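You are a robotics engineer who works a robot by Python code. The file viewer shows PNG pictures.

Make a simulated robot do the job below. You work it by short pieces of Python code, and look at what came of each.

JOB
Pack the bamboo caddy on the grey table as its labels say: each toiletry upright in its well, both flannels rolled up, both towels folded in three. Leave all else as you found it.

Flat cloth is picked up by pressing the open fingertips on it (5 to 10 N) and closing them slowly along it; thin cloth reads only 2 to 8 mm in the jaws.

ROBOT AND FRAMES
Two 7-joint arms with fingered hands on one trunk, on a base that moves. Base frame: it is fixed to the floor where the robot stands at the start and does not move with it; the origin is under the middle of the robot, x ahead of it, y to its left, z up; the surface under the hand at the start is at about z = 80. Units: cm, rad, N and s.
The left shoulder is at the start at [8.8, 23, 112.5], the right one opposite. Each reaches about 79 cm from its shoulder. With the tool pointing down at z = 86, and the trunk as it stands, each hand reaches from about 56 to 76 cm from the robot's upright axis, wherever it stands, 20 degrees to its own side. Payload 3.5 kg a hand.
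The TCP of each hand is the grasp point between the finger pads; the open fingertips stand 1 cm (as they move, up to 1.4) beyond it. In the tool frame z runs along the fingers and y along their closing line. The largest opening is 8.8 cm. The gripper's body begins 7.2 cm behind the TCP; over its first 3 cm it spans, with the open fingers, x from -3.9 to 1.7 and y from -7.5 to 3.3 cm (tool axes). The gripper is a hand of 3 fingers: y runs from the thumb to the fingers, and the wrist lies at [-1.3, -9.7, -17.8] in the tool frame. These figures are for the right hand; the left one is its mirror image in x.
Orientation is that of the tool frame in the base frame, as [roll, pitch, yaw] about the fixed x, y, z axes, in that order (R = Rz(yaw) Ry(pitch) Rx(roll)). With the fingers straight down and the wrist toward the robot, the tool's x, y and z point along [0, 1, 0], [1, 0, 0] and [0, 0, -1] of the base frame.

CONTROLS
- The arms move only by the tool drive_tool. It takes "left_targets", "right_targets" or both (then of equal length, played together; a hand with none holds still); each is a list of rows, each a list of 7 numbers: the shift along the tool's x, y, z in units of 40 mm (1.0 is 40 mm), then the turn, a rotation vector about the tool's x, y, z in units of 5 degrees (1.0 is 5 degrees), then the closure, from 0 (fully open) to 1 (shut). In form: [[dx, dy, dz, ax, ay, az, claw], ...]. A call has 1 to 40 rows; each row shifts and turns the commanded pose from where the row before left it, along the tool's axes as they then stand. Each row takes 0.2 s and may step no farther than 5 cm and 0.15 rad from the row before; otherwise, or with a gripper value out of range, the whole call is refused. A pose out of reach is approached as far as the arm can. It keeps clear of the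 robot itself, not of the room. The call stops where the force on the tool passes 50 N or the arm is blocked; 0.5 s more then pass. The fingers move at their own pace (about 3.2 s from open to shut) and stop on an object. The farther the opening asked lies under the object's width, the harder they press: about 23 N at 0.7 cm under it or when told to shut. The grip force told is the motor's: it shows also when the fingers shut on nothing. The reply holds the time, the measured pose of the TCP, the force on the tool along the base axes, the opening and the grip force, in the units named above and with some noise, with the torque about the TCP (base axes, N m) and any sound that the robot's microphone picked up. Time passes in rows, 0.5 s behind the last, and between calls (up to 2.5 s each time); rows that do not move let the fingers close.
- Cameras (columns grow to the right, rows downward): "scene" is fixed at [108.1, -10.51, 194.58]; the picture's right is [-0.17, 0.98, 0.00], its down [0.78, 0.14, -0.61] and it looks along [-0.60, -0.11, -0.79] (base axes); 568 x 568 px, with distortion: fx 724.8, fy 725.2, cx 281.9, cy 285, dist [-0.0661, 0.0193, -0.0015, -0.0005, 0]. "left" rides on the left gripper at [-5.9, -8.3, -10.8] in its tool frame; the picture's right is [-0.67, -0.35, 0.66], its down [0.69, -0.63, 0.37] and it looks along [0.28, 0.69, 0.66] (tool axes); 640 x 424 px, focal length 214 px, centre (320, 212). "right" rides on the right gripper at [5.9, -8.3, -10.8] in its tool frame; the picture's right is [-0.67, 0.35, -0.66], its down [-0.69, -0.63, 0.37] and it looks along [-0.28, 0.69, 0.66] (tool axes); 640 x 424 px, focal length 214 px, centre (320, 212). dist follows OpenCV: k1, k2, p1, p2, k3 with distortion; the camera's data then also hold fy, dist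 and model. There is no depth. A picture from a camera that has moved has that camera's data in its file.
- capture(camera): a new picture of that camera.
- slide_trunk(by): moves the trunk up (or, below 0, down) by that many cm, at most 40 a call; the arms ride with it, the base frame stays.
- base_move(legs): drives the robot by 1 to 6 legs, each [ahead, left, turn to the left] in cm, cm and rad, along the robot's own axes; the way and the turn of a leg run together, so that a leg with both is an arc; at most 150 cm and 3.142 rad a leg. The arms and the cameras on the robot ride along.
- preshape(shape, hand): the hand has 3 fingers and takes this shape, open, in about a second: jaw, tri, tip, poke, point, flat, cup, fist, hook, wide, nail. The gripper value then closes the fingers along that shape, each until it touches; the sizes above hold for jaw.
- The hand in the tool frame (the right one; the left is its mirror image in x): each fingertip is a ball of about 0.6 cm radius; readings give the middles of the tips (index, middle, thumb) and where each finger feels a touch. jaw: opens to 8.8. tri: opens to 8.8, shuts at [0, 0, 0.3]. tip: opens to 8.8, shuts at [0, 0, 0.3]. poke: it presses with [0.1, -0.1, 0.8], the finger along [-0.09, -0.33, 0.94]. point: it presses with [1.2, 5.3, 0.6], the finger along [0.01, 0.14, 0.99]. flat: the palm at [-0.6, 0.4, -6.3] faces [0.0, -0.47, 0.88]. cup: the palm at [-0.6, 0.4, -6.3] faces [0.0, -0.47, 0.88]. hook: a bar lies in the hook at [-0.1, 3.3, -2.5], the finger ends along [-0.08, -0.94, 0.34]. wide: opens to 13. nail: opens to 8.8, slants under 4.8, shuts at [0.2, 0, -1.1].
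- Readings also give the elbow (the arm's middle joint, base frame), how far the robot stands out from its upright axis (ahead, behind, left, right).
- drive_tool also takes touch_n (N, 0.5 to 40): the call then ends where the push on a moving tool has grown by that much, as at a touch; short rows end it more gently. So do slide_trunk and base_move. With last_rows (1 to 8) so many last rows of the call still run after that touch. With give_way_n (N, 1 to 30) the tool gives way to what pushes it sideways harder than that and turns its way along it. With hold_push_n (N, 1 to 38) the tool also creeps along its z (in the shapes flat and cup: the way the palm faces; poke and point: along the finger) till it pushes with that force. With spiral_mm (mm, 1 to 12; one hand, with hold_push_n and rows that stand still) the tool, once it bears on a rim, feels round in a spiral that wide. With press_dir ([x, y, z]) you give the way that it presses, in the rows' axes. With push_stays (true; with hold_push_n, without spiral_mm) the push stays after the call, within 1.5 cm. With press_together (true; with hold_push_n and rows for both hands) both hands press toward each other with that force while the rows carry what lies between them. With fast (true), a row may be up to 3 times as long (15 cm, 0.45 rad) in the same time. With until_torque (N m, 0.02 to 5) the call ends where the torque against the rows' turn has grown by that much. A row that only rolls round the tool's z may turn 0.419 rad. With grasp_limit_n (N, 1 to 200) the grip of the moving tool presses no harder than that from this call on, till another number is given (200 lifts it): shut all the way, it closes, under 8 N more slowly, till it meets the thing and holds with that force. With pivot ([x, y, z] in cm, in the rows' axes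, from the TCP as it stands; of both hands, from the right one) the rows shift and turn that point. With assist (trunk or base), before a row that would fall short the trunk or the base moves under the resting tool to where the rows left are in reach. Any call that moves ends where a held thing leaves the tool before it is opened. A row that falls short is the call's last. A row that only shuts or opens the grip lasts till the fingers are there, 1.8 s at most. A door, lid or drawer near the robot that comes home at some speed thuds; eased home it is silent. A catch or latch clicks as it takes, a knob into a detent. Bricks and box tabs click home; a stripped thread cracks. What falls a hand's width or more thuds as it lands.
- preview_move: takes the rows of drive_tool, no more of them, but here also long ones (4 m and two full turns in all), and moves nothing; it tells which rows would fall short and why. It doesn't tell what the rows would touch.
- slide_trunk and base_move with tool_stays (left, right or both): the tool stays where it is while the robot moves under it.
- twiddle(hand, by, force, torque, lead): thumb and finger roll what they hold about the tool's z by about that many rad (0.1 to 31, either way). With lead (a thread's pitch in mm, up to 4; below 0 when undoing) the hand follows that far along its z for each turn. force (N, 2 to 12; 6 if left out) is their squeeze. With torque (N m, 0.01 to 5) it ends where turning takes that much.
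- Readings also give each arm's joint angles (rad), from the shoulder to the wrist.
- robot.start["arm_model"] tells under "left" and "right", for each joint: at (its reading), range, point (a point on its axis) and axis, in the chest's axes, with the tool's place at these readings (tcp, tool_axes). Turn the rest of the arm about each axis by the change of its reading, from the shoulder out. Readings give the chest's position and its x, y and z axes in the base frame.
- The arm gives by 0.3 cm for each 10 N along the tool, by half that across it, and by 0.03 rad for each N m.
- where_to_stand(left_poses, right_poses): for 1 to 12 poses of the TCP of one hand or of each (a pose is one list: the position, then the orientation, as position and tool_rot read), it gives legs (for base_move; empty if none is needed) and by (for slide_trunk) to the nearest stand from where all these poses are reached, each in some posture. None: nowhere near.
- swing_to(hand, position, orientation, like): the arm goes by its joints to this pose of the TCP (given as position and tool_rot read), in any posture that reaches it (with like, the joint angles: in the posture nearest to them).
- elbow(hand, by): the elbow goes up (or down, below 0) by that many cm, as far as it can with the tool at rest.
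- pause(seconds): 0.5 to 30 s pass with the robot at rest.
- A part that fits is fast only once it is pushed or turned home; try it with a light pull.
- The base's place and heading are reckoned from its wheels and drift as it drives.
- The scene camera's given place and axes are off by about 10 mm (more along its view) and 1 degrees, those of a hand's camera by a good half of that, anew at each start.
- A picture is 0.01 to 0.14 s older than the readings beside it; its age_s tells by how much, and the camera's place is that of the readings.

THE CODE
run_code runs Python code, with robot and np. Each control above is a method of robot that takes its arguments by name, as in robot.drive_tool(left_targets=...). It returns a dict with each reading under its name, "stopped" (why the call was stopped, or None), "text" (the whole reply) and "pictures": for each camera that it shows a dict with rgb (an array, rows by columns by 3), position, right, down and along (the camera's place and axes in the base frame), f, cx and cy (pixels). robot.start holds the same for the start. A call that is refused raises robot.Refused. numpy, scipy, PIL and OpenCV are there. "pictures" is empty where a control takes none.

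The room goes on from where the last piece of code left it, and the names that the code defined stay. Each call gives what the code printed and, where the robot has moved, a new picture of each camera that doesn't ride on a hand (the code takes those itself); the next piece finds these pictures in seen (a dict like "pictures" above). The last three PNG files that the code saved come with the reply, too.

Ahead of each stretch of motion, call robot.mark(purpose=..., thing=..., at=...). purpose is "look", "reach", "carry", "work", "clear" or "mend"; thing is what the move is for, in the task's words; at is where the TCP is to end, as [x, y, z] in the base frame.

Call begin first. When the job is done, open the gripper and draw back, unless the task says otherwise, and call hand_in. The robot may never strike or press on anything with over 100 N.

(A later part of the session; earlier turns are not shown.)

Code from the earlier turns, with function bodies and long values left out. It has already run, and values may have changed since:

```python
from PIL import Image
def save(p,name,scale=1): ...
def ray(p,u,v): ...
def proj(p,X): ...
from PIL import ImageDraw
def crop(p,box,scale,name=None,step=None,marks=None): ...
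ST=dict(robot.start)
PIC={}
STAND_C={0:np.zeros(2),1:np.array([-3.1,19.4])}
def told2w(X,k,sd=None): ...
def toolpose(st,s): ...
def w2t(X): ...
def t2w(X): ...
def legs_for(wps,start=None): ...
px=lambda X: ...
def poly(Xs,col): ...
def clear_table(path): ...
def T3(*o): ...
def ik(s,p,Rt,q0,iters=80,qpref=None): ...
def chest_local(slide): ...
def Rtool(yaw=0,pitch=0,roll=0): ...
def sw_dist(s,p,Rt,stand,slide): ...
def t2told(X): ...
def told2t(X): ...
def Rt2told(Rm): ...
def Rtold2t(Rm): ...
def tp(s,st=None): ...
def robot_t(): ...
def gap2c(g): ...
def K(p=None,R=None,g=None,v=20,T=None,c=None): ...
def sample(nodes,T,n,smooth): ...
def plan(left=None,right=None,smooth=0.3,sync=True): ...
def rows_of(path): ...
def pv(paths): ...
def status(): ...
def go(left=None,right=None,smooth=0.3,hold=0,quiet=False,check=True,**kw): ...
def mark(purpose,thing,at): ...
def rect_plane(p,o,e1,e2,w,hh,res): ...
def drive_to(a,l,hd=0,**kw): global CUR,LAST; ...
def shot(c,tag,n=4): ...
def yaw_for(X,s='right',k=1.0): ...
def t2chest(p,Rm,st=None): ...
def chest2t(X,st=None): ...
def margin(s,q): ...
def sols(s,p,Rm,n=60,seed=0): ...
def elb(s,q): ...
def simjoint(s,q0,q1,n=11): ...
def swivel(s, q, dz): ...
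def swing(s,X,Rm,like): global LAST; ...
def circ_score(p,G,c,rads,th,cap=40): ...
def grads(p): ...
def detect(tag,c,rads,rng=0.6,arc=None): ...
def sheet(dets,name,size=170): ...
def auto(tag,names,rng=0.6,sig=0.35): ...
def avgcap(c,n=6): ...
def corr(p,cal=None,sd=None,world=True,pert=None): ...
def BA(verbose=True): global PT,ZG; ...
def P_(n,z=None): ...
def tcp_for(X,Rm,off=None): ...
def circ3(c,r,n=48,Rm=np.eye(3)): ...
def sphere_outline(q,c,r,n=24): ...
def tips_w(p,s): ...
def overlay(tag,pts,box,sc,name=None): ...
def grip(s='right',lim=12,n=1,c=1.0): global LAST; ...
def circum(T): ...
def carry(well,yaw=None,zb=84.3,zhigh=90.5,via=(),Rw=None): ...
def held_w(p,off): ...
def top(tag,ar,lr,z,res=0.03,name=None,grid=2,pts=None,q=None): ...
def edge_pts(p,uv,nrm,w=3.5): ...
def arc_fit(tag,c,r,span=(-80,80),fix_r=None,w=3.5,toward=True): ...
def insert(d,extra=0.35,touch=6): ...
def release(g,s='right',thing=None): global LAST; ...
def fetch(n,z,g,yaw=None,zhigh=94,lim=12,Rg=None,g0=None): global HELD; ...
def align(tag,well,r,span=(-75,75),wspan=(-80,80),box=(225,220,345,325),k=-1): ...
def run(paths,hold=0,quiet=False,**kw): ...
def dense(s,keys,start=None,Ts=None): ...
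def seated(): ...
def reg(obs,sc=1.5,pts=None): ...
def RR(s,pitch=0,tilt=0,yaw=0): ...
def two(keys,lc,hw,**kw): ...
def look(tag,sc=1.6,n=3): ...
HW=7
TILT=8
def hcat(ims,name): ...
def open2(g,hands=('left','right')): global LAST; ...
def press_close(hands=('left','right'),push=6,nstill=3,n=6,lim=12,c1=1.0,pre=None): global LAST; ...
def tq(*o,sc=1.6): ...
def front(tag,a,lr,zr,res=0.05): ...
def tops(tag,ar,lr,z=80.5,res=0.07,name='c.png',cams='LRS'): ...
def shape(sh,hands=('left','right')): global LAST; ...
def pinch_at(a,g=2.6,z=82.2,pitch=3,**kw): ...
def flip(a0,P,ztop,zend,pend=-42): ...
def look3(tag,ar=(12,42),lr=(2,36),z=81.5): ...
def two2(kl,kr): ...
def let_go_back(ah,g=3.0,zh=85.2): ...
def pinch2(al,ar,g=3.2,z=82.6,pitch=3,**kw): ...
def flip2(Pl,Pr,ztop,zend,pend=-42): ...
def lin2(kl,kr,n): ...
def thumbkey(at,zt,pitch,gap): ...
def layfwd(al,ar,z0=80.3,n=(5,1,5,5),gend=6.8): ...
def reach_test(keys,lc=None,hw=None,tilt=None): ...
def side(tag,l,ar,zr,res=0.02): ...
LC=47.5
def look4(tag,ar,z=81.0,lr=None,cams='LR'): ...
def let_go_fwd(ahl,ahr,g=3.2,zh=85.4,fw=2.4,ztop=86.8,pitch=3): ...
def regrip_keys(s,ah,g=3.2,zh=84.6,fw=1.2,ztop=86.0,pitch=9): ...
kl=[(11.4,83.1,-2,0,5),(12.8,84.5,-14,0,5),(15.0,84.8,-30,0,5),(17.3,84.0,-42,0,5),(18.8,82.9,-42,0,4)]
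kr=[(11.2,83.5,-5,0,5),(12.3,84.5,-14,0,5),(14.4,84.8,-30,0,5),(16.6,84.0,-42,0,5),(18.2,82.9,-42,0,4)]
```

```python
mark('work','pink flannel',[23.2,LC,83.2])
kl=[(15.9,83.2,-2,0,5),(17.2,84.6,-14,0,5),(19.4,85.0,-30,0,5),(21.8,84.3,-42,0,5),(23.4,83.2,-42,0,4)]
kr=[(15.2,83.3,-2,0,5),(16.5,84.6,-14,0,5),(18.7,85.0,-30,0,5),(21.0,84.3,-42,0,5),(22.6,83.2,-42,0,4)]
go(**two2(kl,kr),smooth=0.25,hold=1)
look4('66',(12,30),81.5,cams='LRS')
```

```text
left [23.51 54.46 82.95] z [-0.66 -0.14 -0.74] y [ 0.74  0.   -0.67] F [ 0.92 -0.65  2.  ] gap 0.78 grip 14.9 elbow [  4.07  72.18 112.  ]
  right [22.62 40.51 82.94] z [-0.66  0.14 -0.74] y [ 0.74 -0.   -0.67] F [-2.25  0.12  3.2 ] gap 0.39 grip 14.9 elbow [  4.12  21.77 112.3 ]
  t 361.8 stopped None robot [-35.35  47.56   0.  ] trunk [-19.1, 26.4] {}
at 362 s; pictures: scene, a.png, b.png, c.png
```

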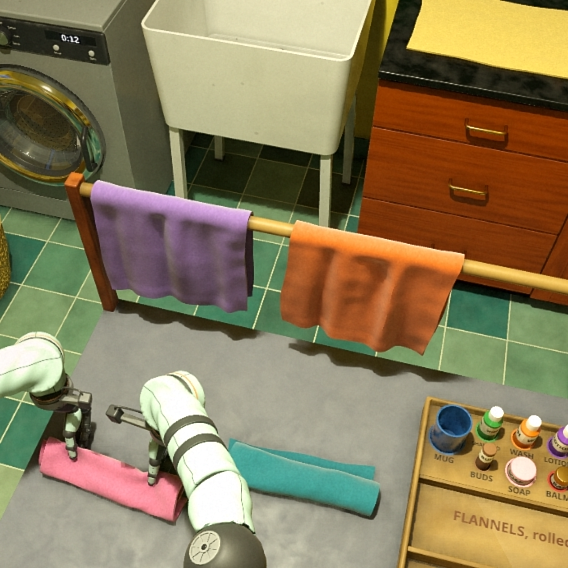

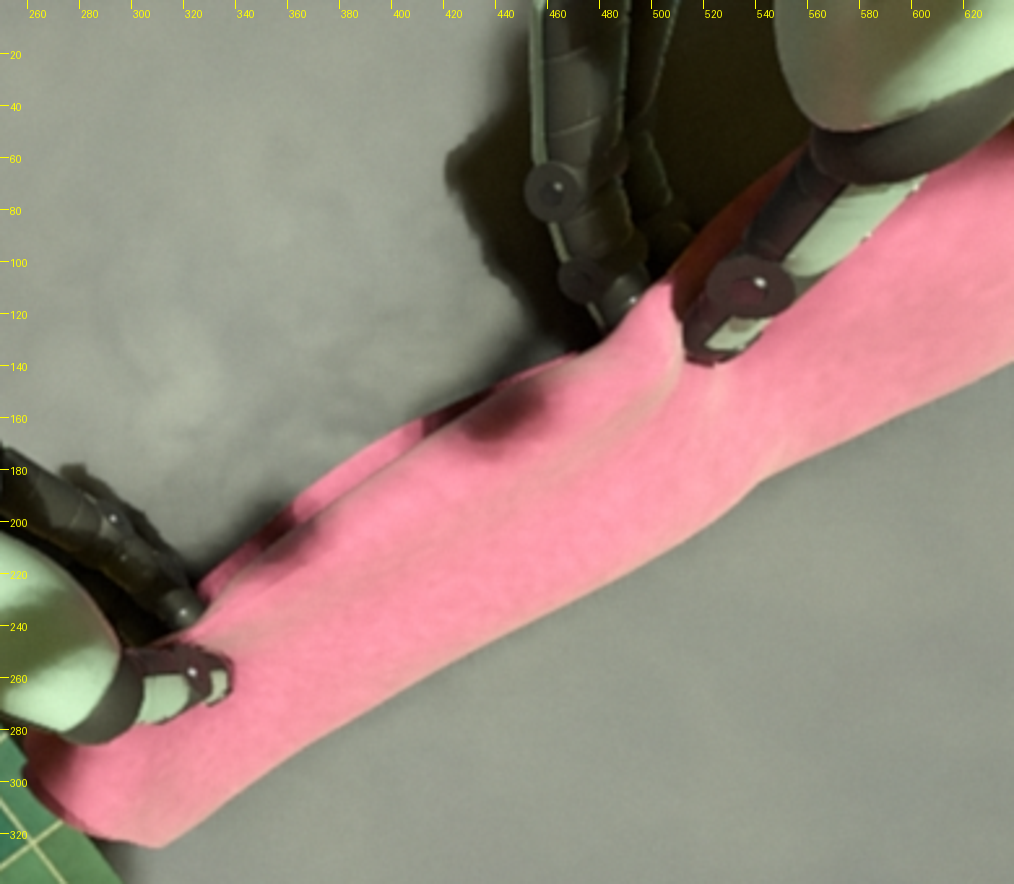

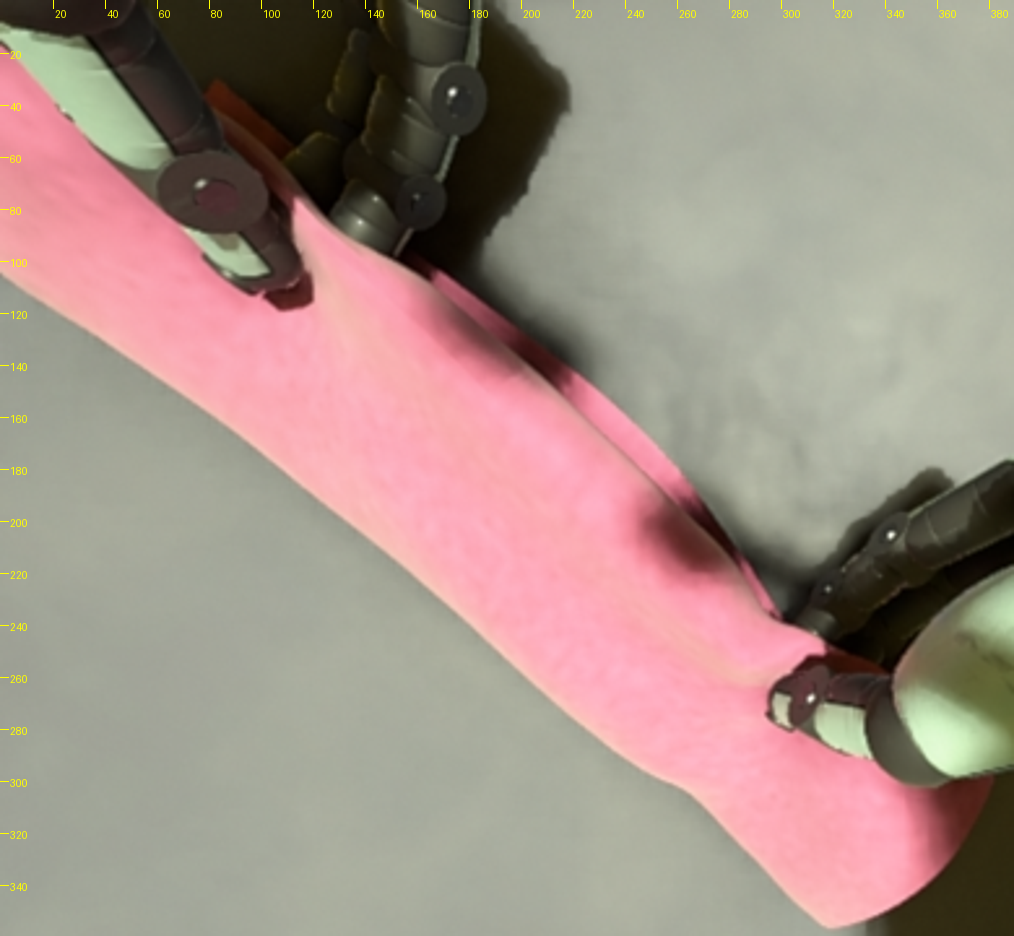

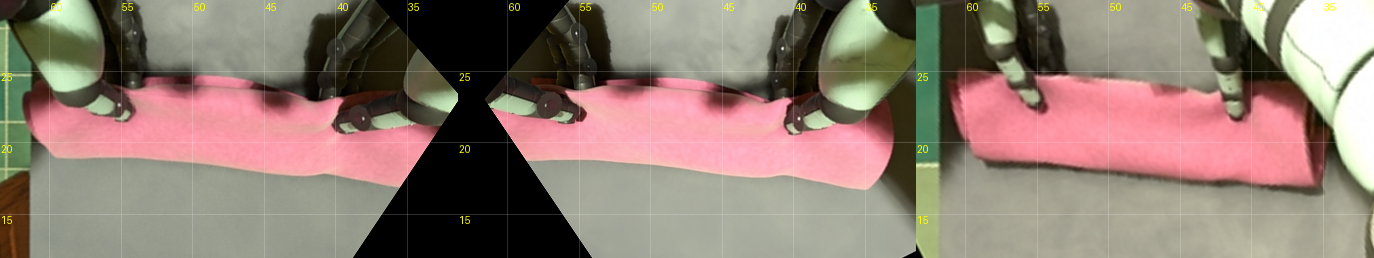

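```python
mark('reach','pink flannel',[21.2,LC,86])
def regrip2(s,ah,g=7.4,zh=86.0,pitch=0):
    sg=1 if s=='left' else -1;p,Rm=tp(s);L=LC+sg*HW
    return [K([p[0]+.6,L,p[2]+.1],RR(s,-33,TILT),g=2.4,T=0.7),K([p[0]+1.8,L,p[2]+.9],RR(s,-20,TILT),g=4,T=0.6),K([p[0]+1.6,L,zh+.6],RR(s,-10,TILT),g=g,v=7),K([ah,L,zh],RR(s,pitch,TILT),v=7)]
go(left=regrip2('left',21.6),right=regrip2('right',20.7),smooth=0.3,hold=1)
look4('67',(12,30),81.5,cams='LRS')
```

```text
left [21.59 54.54 85.98] z [-0.   -0.14 -0.99] y [ 1. -0.  0.] F [2.27 0.39 1.9 ] gap 7.39 grip 0.1 elbow [  1.83  78.8  121.4 ]
  right [20.69 40.51 85.76] z [ 0.    0.14 -0.99] y [ 1. -0.  0.] F [-0.08 -0.12  1.6 ] gap 7.62 grip 0.1 elbow [  1.74  16.7  122.  ]
  t 365.0 stopped None robot [-35.35  47.56   0.  ] trunk [-19.1, 26.4] {}
at 365 s; pictures: scene, a.png, b.png, c.png
```

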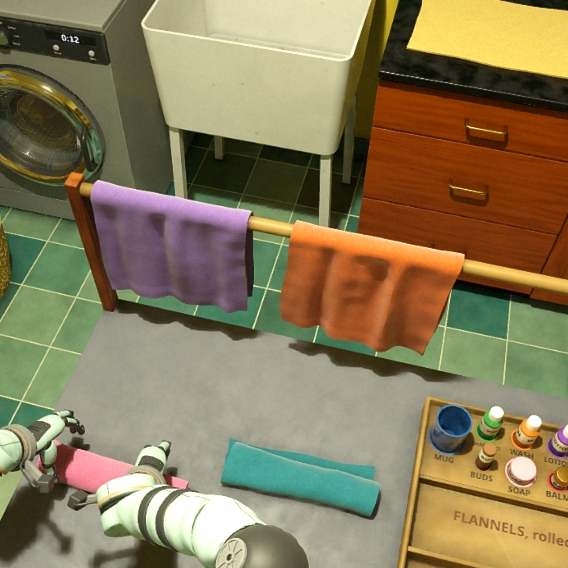

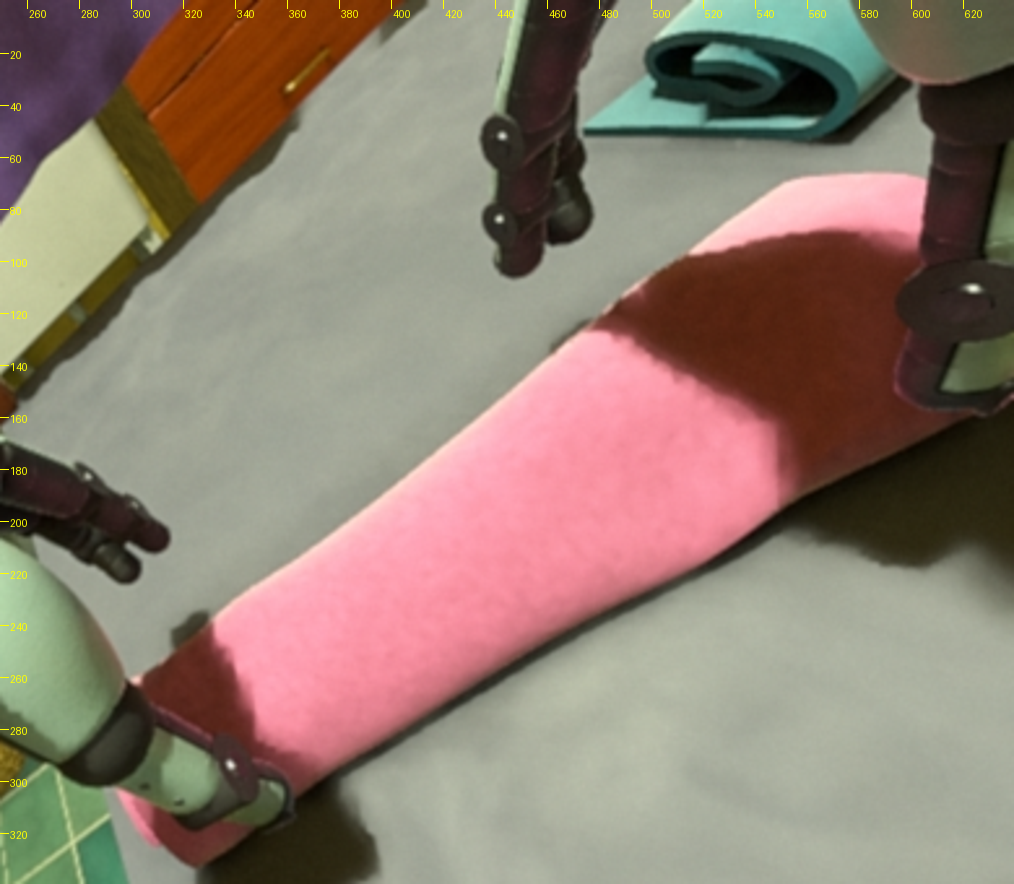

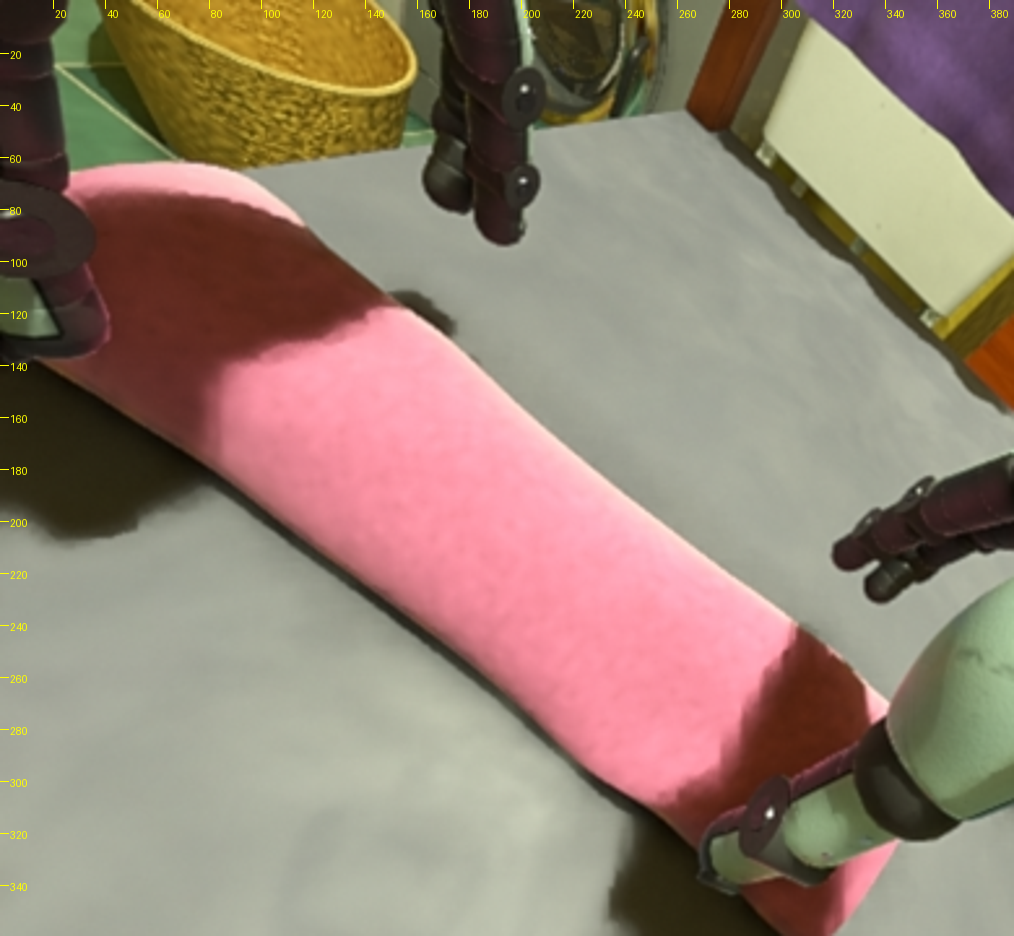

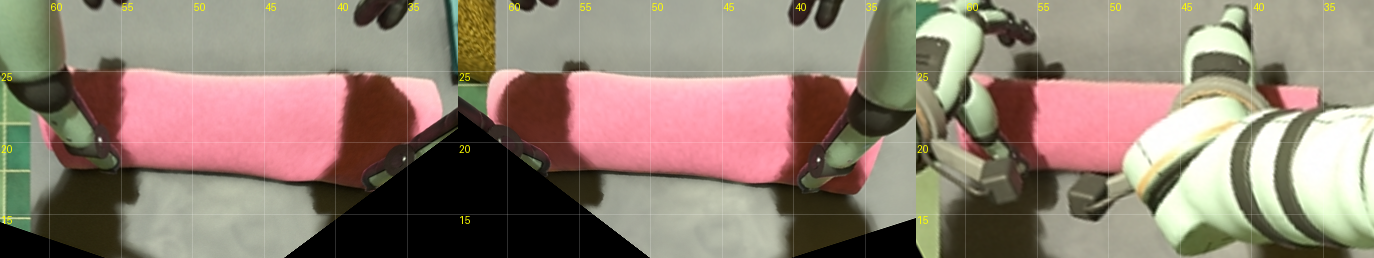

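```python
mark('reach','pink flannel',[20.9,LC,81.6])
go(**two2([(21.3,84.5,0,8.1,6),(21.3,81.55,0,8.1,6)],[(20.55,84.5,0,8.1,6),(20.55,81.55,0,8.1,6)]),smooth=0.2,quiet=True)
kl=[(21.3,81.7,-1,5.6),(21.3,81.7,-2,1.2),(21.3,81.7,-2,0)];kr=[(20.55,81.7,-1,5.6),(20.55,81.7,-2,1.2),(20.55,81.7,-2,0)]
run(lin2(kl,kr,[5,8,1]),grasp_limit_n=8)
look4('68',(12,30),81.5,cams='LRS')
```

```text
left [21.3  54.45 81.67] z [-0.04 -0.14 -0.99] y [ 1.   -0.   -0.04] F [-2.08 -1.47  2.5 ] gap 1.23 grip 8.0 elbow [  2.72  78.34 118.2 ]
  right [20.53 40.57 81.71] z [-0.03  0.14 -0.99] y [ 1.   -0.   -0.03] F [-2.12  0.55  1.8 ] gap 0.11 grip 8.3 elbow [  2.79  17.09 118.9 ]
  t 370.9 stopped None robot [-35.35  47.56   0.  ] trunk [-19.1, 26.4] {}
at 371 s; pictures: scene, a.png, b.png, c.png
```

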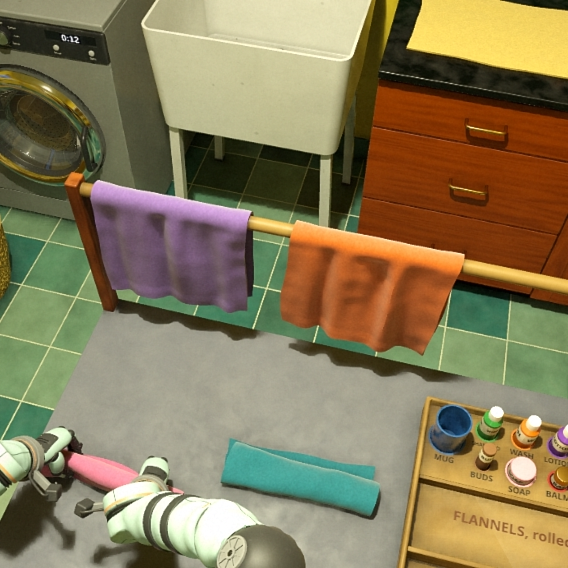

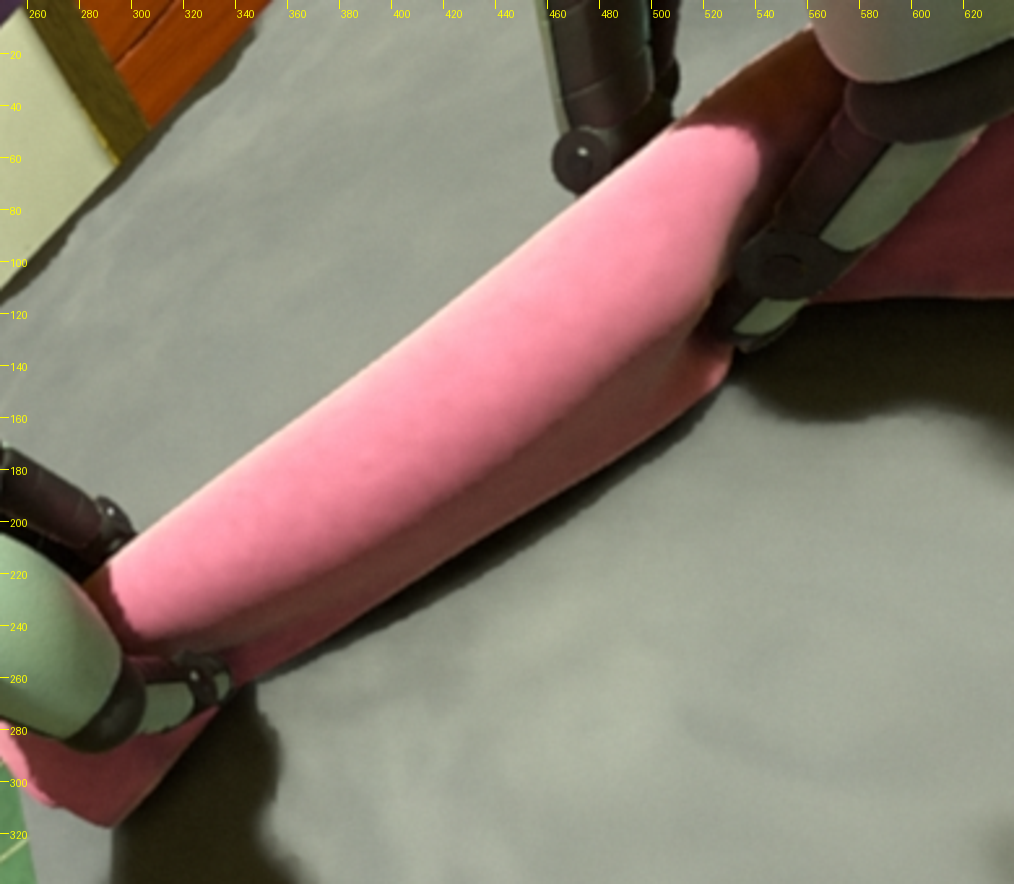

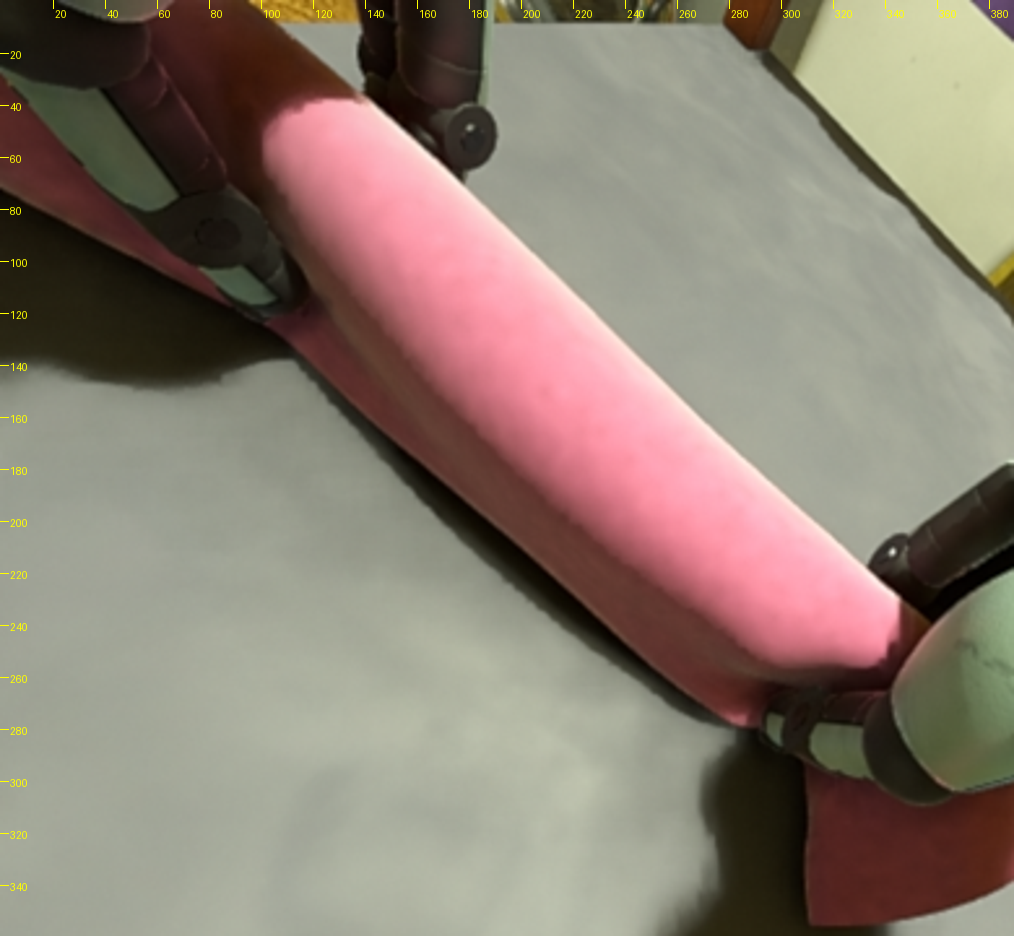

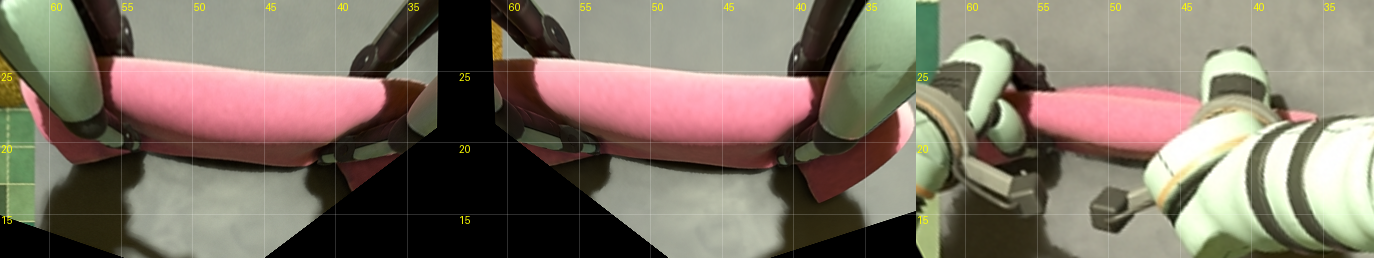

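```python
mark('carry','pink flannel',[19,LC,92])
go(**two2([(21.1,85,0,0,8),(19,92,3,0,12)],[(20.7,85,0,0,8),(19,92,3,0,12)]),smooth=0.3)
look('69');crop(PIC['L69'],(250,0,640,340),2.6,'a.png',20);crop(PIC['R69'],(0,0,390,400),2.5,'b.png',20)
hcat([front('L69',18.5,(32,63),(82,98)),front('R69',18.5,(32,63),(82,98))],'c.png')
```

```text
left [19.   54.54 92.07] z [ 0.05 -0.14 -0.99] y [1.   0.   0.05] F [ 1.23 -3.04 -1.3 ] gap 0.64 grip 8.1 elbow [ -0.38  80.45 125.5 ]
  right [19.02 40.45 91.95] z [ 0.04  0.14 -0.99] y [ 1.   -0.    0.05] F [-0.71  1.81  2.5 ] gap 0.14 grip 8.0 elbow [ -0.46  15.32 126.3 ]
  t 372.8 stopped None robot [-35.35  47.56   0.  ] trunk [-19.1, 26.4] {}
at 373 s; pictures: scene, a.png, b.png, c.png
```

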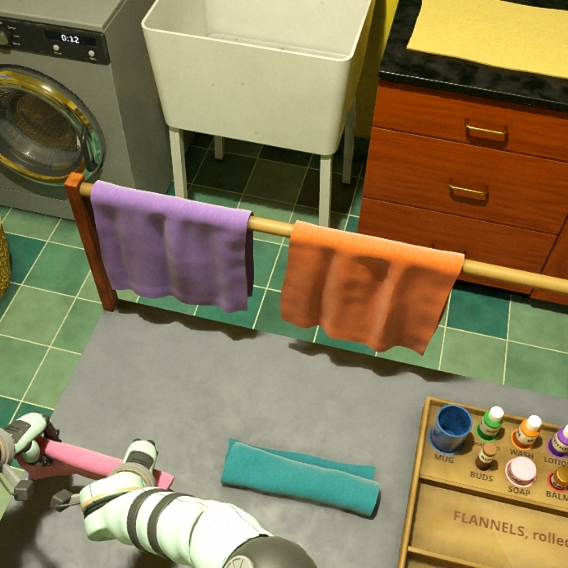

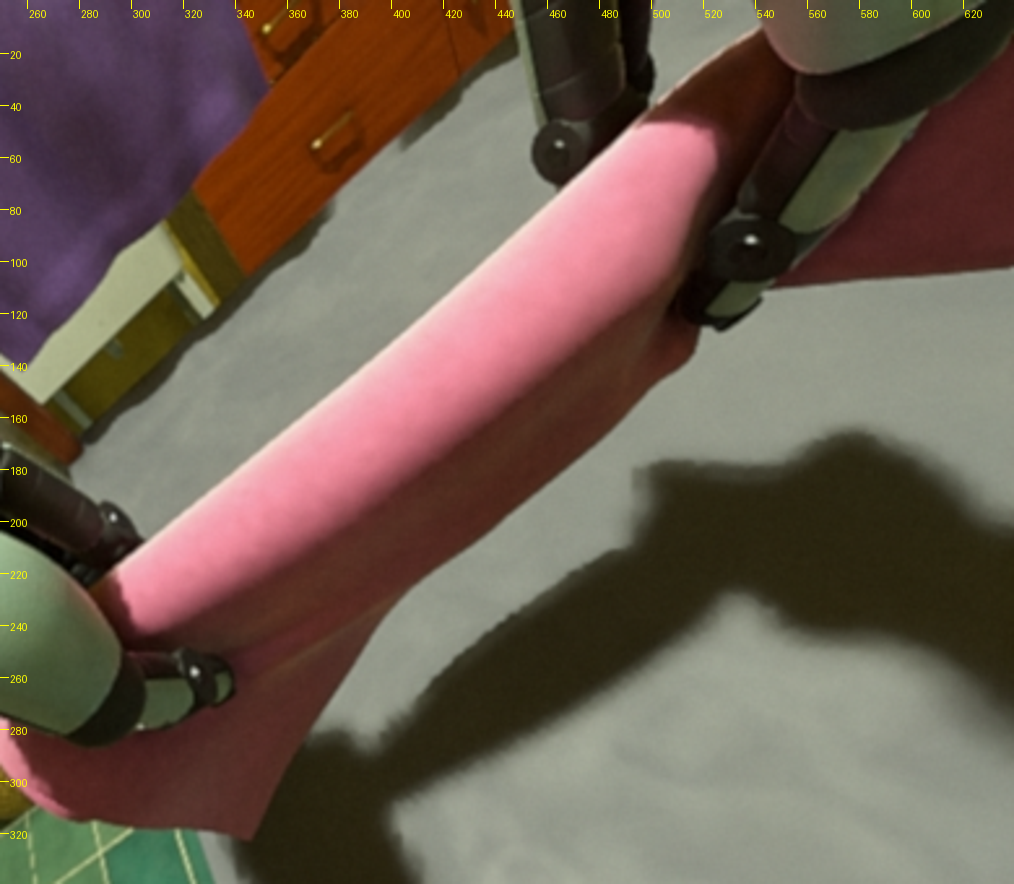

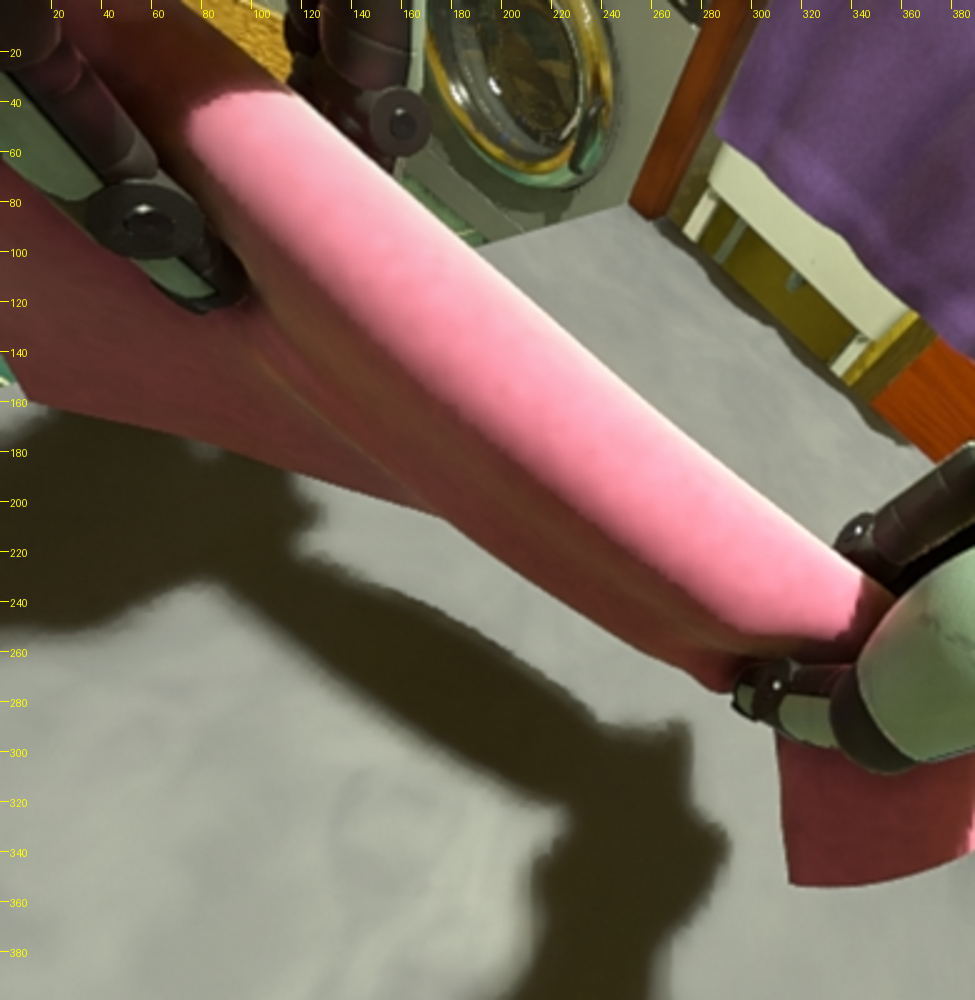

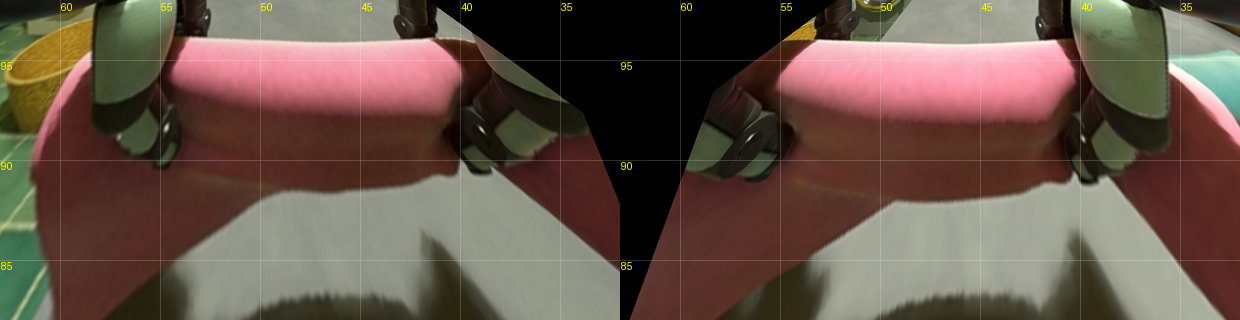

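```python
print(tq(('L69',346,322),('R69',11,160),sc=1))
o,d=ray(corr(PIC['R69']),315,353);o2=w2t(o);d2=w2t(o+d)-o2
for t in np.arange(12,22,1.): X=o2+d2/np.linalg.norm(d2)*t;print(t,np.round(X,1),round(np.linalg.norm(X-tp('right')[0]),1))
shot('scene','S69',8);crop(PIC['S69'],(0,400,200,540),5,'a.png',20);save(PIC['R69'],'b.png',1.6);save(PIC['L69'],'c.png',1.6)
```

```text
(array([16.37, 57.76, 85.41]), [0.1, 0.1])
12.0 [14.1 38.8 92.8] 5.3
13.0 [14.4 38.3 91.9] 5.1
14.0 [14.6 37.8 91.1] 5.2
15.0 [14.9 37.3 90.3] 5.4
16.0 [15.2 36.8 89.5] 5.9
17.0 [15.4 36.3 88.7] 6.4
18.0 [15.7 35.8 87.8] 7.0
19.0 [16.  35.3 87. ] 7.8
20.0 [16.2 34.8 86.2] 8.5
21.0 [16.5 34.3 85.4] 9.4
at 373 s; pictures: a.png, b.png, c.png
```

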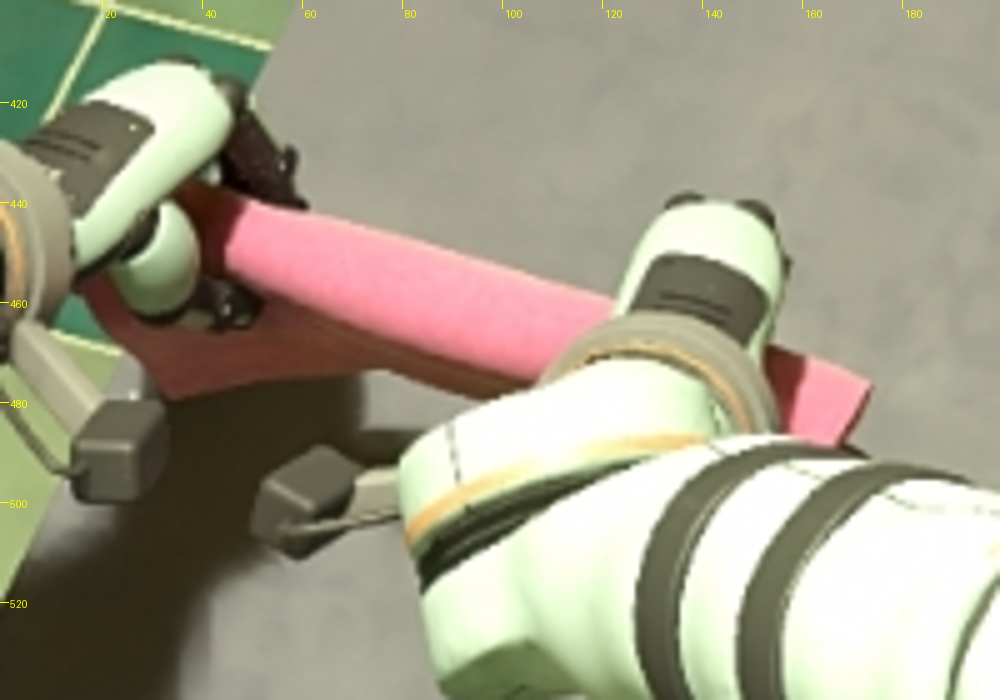

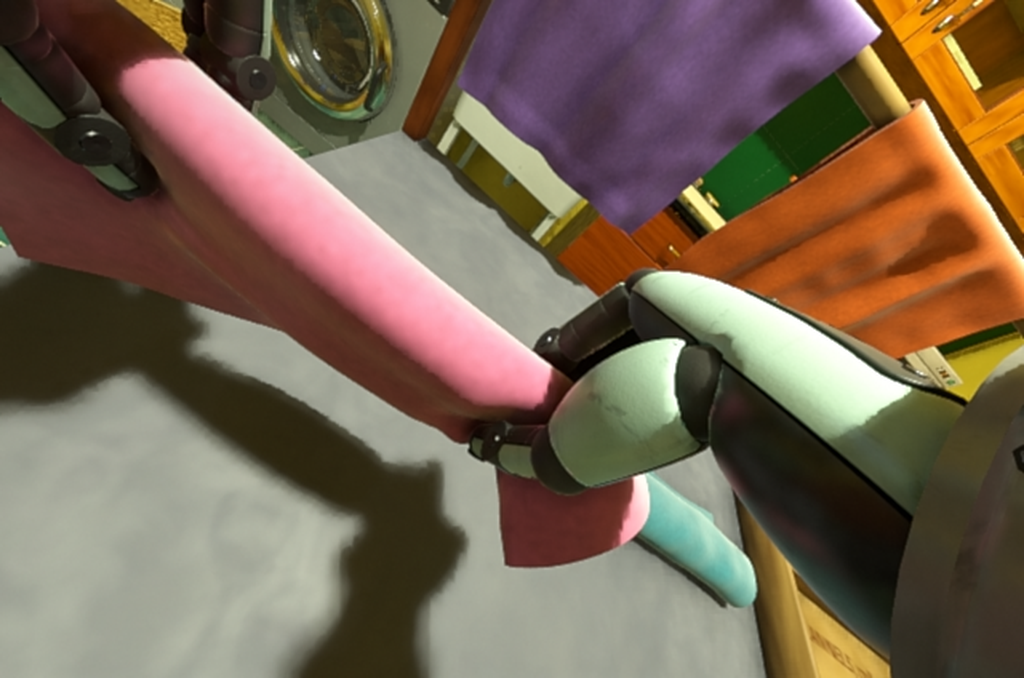

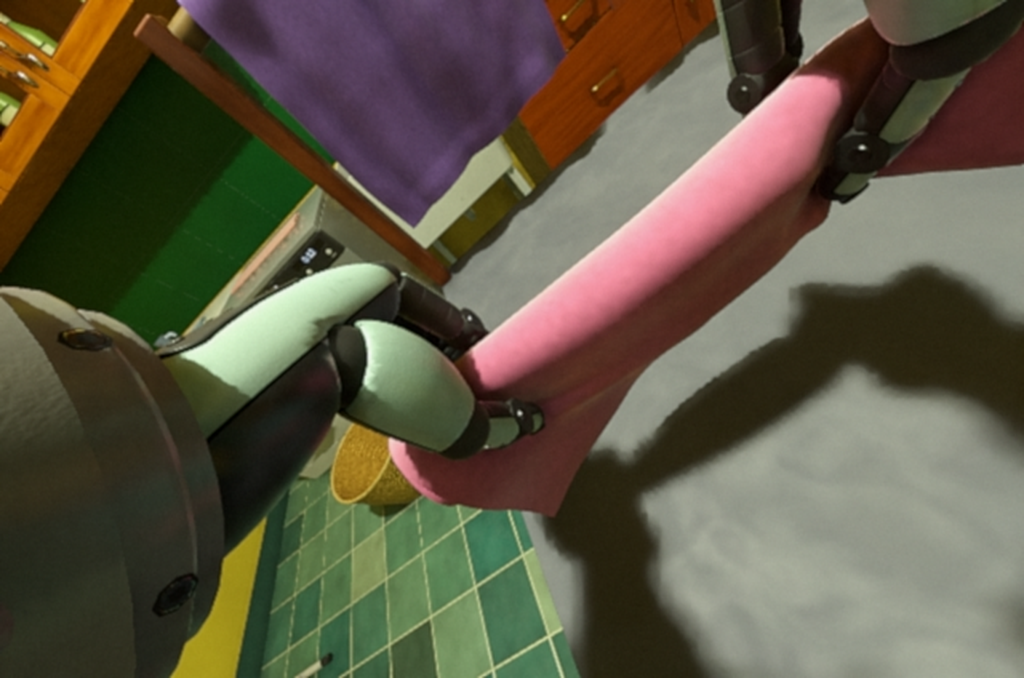

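```python
for k in STAND_C:
    print(k,np.round(w2t(told2w(np.r_[STAND_C[k],0],k)),1))
print({k:v for k,v in ST.items() if 'stand' in k or 'out' in k})
print([k for k in PIC][:200])
```

```text
0 [92. 10.  0.]
1 [97.1 -9.   0. ]
2 [-39.2  23.1   0. ]
3 [-25.4  26.1   0. ]
4 [-32.7  18.5   0. ]
5 [-25.7  18.3   0. ]
6 [-35.3  47.6   0. ]
{'stands out': [58.0, 25.0, 40.0, 39.0], "left joints allow a turn about the tool's z of": [6.283, -1.571], "right joints allow a turn about the tool's z of": [1.571, -6.283]}
['S0', 'L0', 'R0', 'L1', 'R1', 'S1', 'L1b', 'R1b', 'L2', 'R2', 'S2', 'L3', 'R3', 'L4', 'R4', 'S4', 'L5', 'R5', 'S5', 'L6', 'R6', 'R7', 'R8', 'S8', 'R9', 'R10', 'R11', 'R12', 'R13', 'R14', 'R15', 'R16', 'L16', 'R17', 'R18', 'R19', 'R20', 'L21', 'R21', 'L22', 'R22', 'S22', 'L23', 'R23', 'S23', 'L24', 'R24', 'S24', 'L25', 'R25', 'S25', 'L26', 'R26', 'S26', 'L27', 'R27', 'S27', 'L28', 'R28', 'S28', 'L29', 'R29', 'S29', 'L30', 'R30', 'S30', 'L31', 'R31', 'S31', 'L32', 'R32', 'S32', 'L33', 'R33', 'S33', 'L34', 'R34', 'S34', 'L35', 'R35', 'S35', 'L36', 'R36', 'S36', 'L37', 'R37', 'S37', 'L38', 'R38', 'S38', 'L39', 'R39', 'S39', 'L40', 'R40', 'S40', 'L41', 'R41', 'S41', 'L42', 'R42', 'S42', 'L43', 'R43', 'S43', 'L44', 'R44', 'S44', 'L45', 'R45', 'S45', 'L46', 'R46', 'S46', 'L47a', 'R47a', 'S47a', 'L47', 'R47', 'S47', 'L48', 'R48', 'S48', 'L49', 'R49', 'S49', 'L50', 'R50', 'S50', 'L51', 'R51', 'S51', 'L52', 'R52', 'S52', 'L53', 'R53', 'S53', 'L54', 'R54', 'S54', 'L55', 'R55', 'S55', 'L56', 'R56', 'S56', 'L57', 'R57', 'S57', 'L58', 'R58', 'S58', 'L59', 'R59', 'S59', 'L60', 'R60', 'S60', 'L61', 'R61', 'S61', 'L62', 'R62', 'S62', 'L63', 'R63', 'S63', 'L64', 'R64', 'S64', 'L65', 'R65', 'S65', 'L66', 'R66', 'S66', 'L67', 'R67', 'S67', 'L68', 'R68', 'S68', 'L69', 'R69', 'S69']
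at 373 s; pictures: none, as the robot has not moved
```

```python
cands=[]
for t,p in PIC.items():
    if t[0]=='S':continue
    q=corr(p);sc=0
    for X in([-30,-30,0],[-30,-50,0],[-50,-30,0],[-30,-55,100],[-30,-55,50]):
        W=t2w(X);dd=(W-q['position'])@q['along']
        if dd>0:
            u,v=proj(q,W)[0]
            if 0<u<640 and 0<v<424: sc+=1
    if sc>=3:cands.append((t,sc))
print(cands)
ims=[]
for t,_ in cands[:6]:
    q=corr(PIC[t]);im=Image.fromarray(np.asarray(PIC[t]['rgb']).astype(np.uint8));d=ImageDraw.Draw(im)
    for z,col in((0,'red'),(120,'yellow')):
        pts=[t2w([a,l,z]) for a,l in((-4,-58),(-52,-58),(-52,20),(-4,20),(-4,-58))]
        for A,B in zip(pts[:-1],pts[1:]):
            for f in np.linspace(0,1,30):
                X=A+(B-A)*f
                if (X-q['position'])@q['along']>0: u,v=proj(q,X)[0];d.ellipse([u-1.5,v-1.5,u+1.5,v+1.5],fill=col)
    d.text((5,5),t,fill='white');ims.append(im)
for i,n in enumerate('abc'):
    if ims[2*i:2*i+2]: hcat(ims[2*i:2*i+2],n+'.png')
```

```text
Traceback (most recent call last):
  File "code111", line 4, in <module>
    q=corr(p);sc=0
  File "code28", line 11, in corr
    d=STAND[p['stand']] if sd is None else sd
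            ~^^^^^^^^^
KeyError: 'stand'
at 373 s; pictures: none, as the robot has not moved
```

```python
cands=[]
for t,p in PIC.items():
    if t[0]=='S':continue
    p.setdefault('stand',0)
    q=corr(p);sc=0
    for X in([-30,-30,0],[-30,-50,0],[-50,-30,0],[-30,-55,100],[-30,-55,50]):
        W=t2w(X);dd=(W-q['position'])@q['along']
        if dd>0:
            u,v=proj(q,W)[0]
            if 0<u<640 and 0<v<424: sc+=1
    if sc>=3:cands.append((t,sc,p['stand']))
print(cands)
def floorview(tags):
    ims=[]
    for t in tags:
        q=corr(PIC[t]);im=Image.fromarray(np.asarray(PIC[t]['rgb']).astype(np.uint8));d=ImageDraw.Draw(im)
        for z,col in((0,'red'),(120,'yellow')):
            pts=[t2w([a,l,z]) for a,l in((-4,-58),(-52,-58),(-52,20),(-4,20),(-4,-58))]
            for A,B in zip(pts[:-1],pts[1:]):
                for f in np.linspace(0,1,30):
                    X=A+(B-A)*f
                    if (X-q['position'])@q['along']>0: u,v=proj(q,X)[0];d.ellipse([u-1.5,v-1.5,u+1.5,v+1.5],fill=col)
        d.text((5,5),t,fill='white');ims.append(im)
    for i,n in enumerate('abc'):
        if ims[2*i:2*i+2]: hcat(ims[2*i:2*i+2],n+'.png')
floorview([c[0] for c in cands[:4]])
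```

```text
[('L0', 5, 0), ('R0', 3, 0), ('L1', 4, 1), ('R1', 5, 1), ('L1b', 5, 0), ('R1b', 5, 1), ('L28', 3, 4), ('R28', 3, 4), ('R31', 3, 4), ('L32', 3, 4), ('R32', 3, 4), ('L36', 3, 5), ('R36', 3, 5), ('L38', 3, 5), ('R38', 3, 5), ('R50', 3, 6), ('R53', 3, 6), ('R57', 3, 6), ('R63', 3, 6), ('R66', 3, 6)]
at 373 s; pictures: a.png, b.png
```

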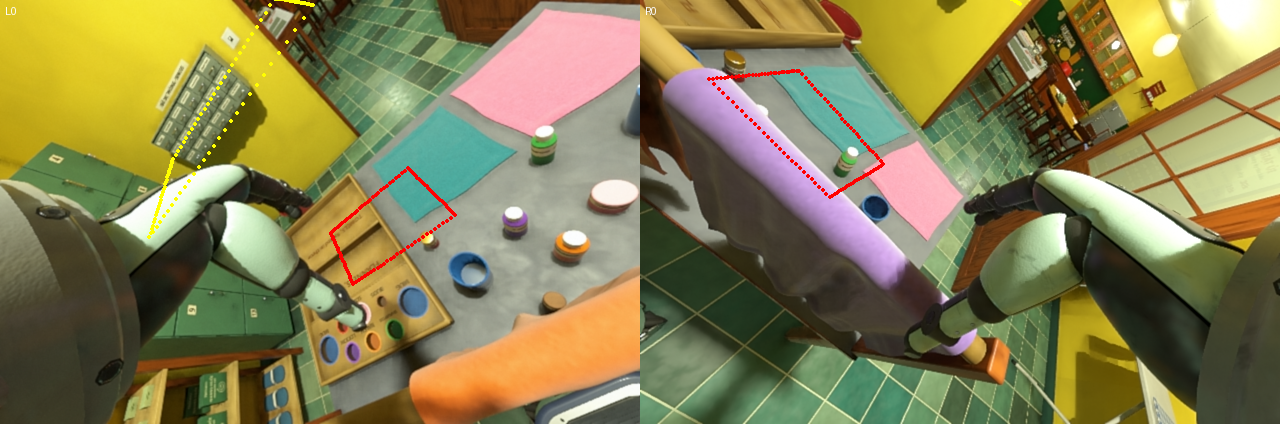

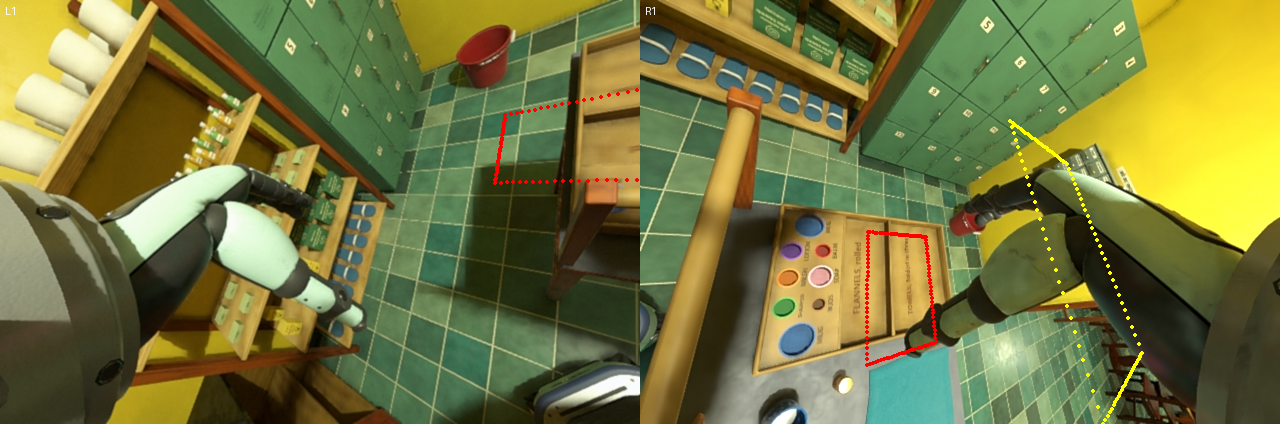

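```python
floorview(['R38','R50'])
```

```text
at 373 s; pictures: a.png
```

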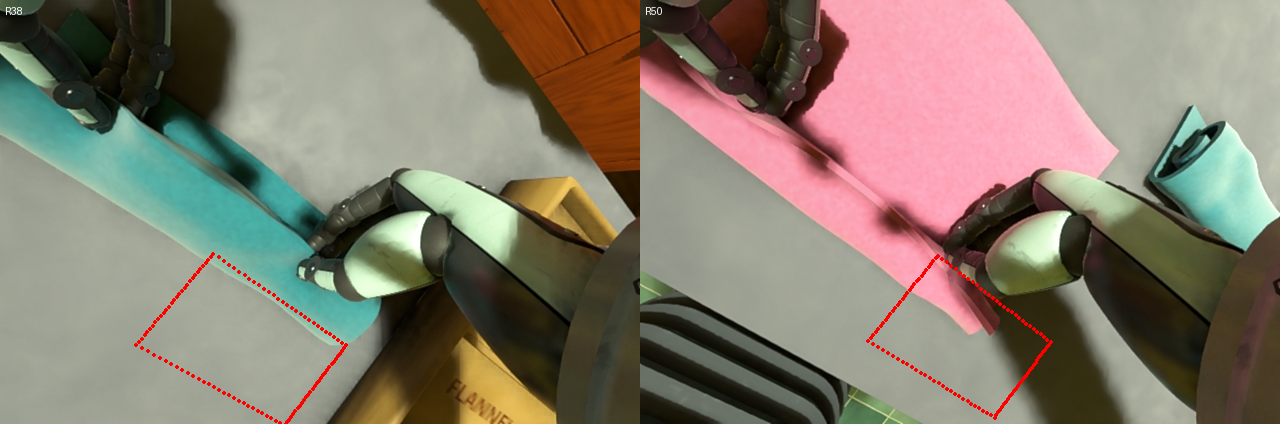

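```python
mark('carry','pink flannel',[28,-16.7,94])
go(**two([(20.5,94,18,0,10)],LC,HW,tilt=TILT),smooth=0.2,quiet=True)
drive_to(-28,-16.7)
LC=-16.7
look('70')
```

```text
[[7.29, -64.27, -0.0019]]
  left [27.7  -9.38 93.99] z [ 0.31 -0.14 -0.94] y [ 0.95 -0.01  0.32] F [ 1.19 -1.62 -0.8 ] gap 0.62 grip 7.9 elbow [  7.48  16.97 124.8 ]
  right [ 27.51 -23.35  94.09] z [ 0.31  0.13 -0.94] y [ 0.95 -0.02  0.31] F [-0.61 -0.    0.4 ] gap 0.14 grip 7.7 elbow [  6.5  -48.83 125.5 ]
  t 378.0 stopped None robot [-27.48 -15.79  -0.01] trunk [-19.1, 26.4] {}
at 378 s; pictures: scene, a.png, b.png
```

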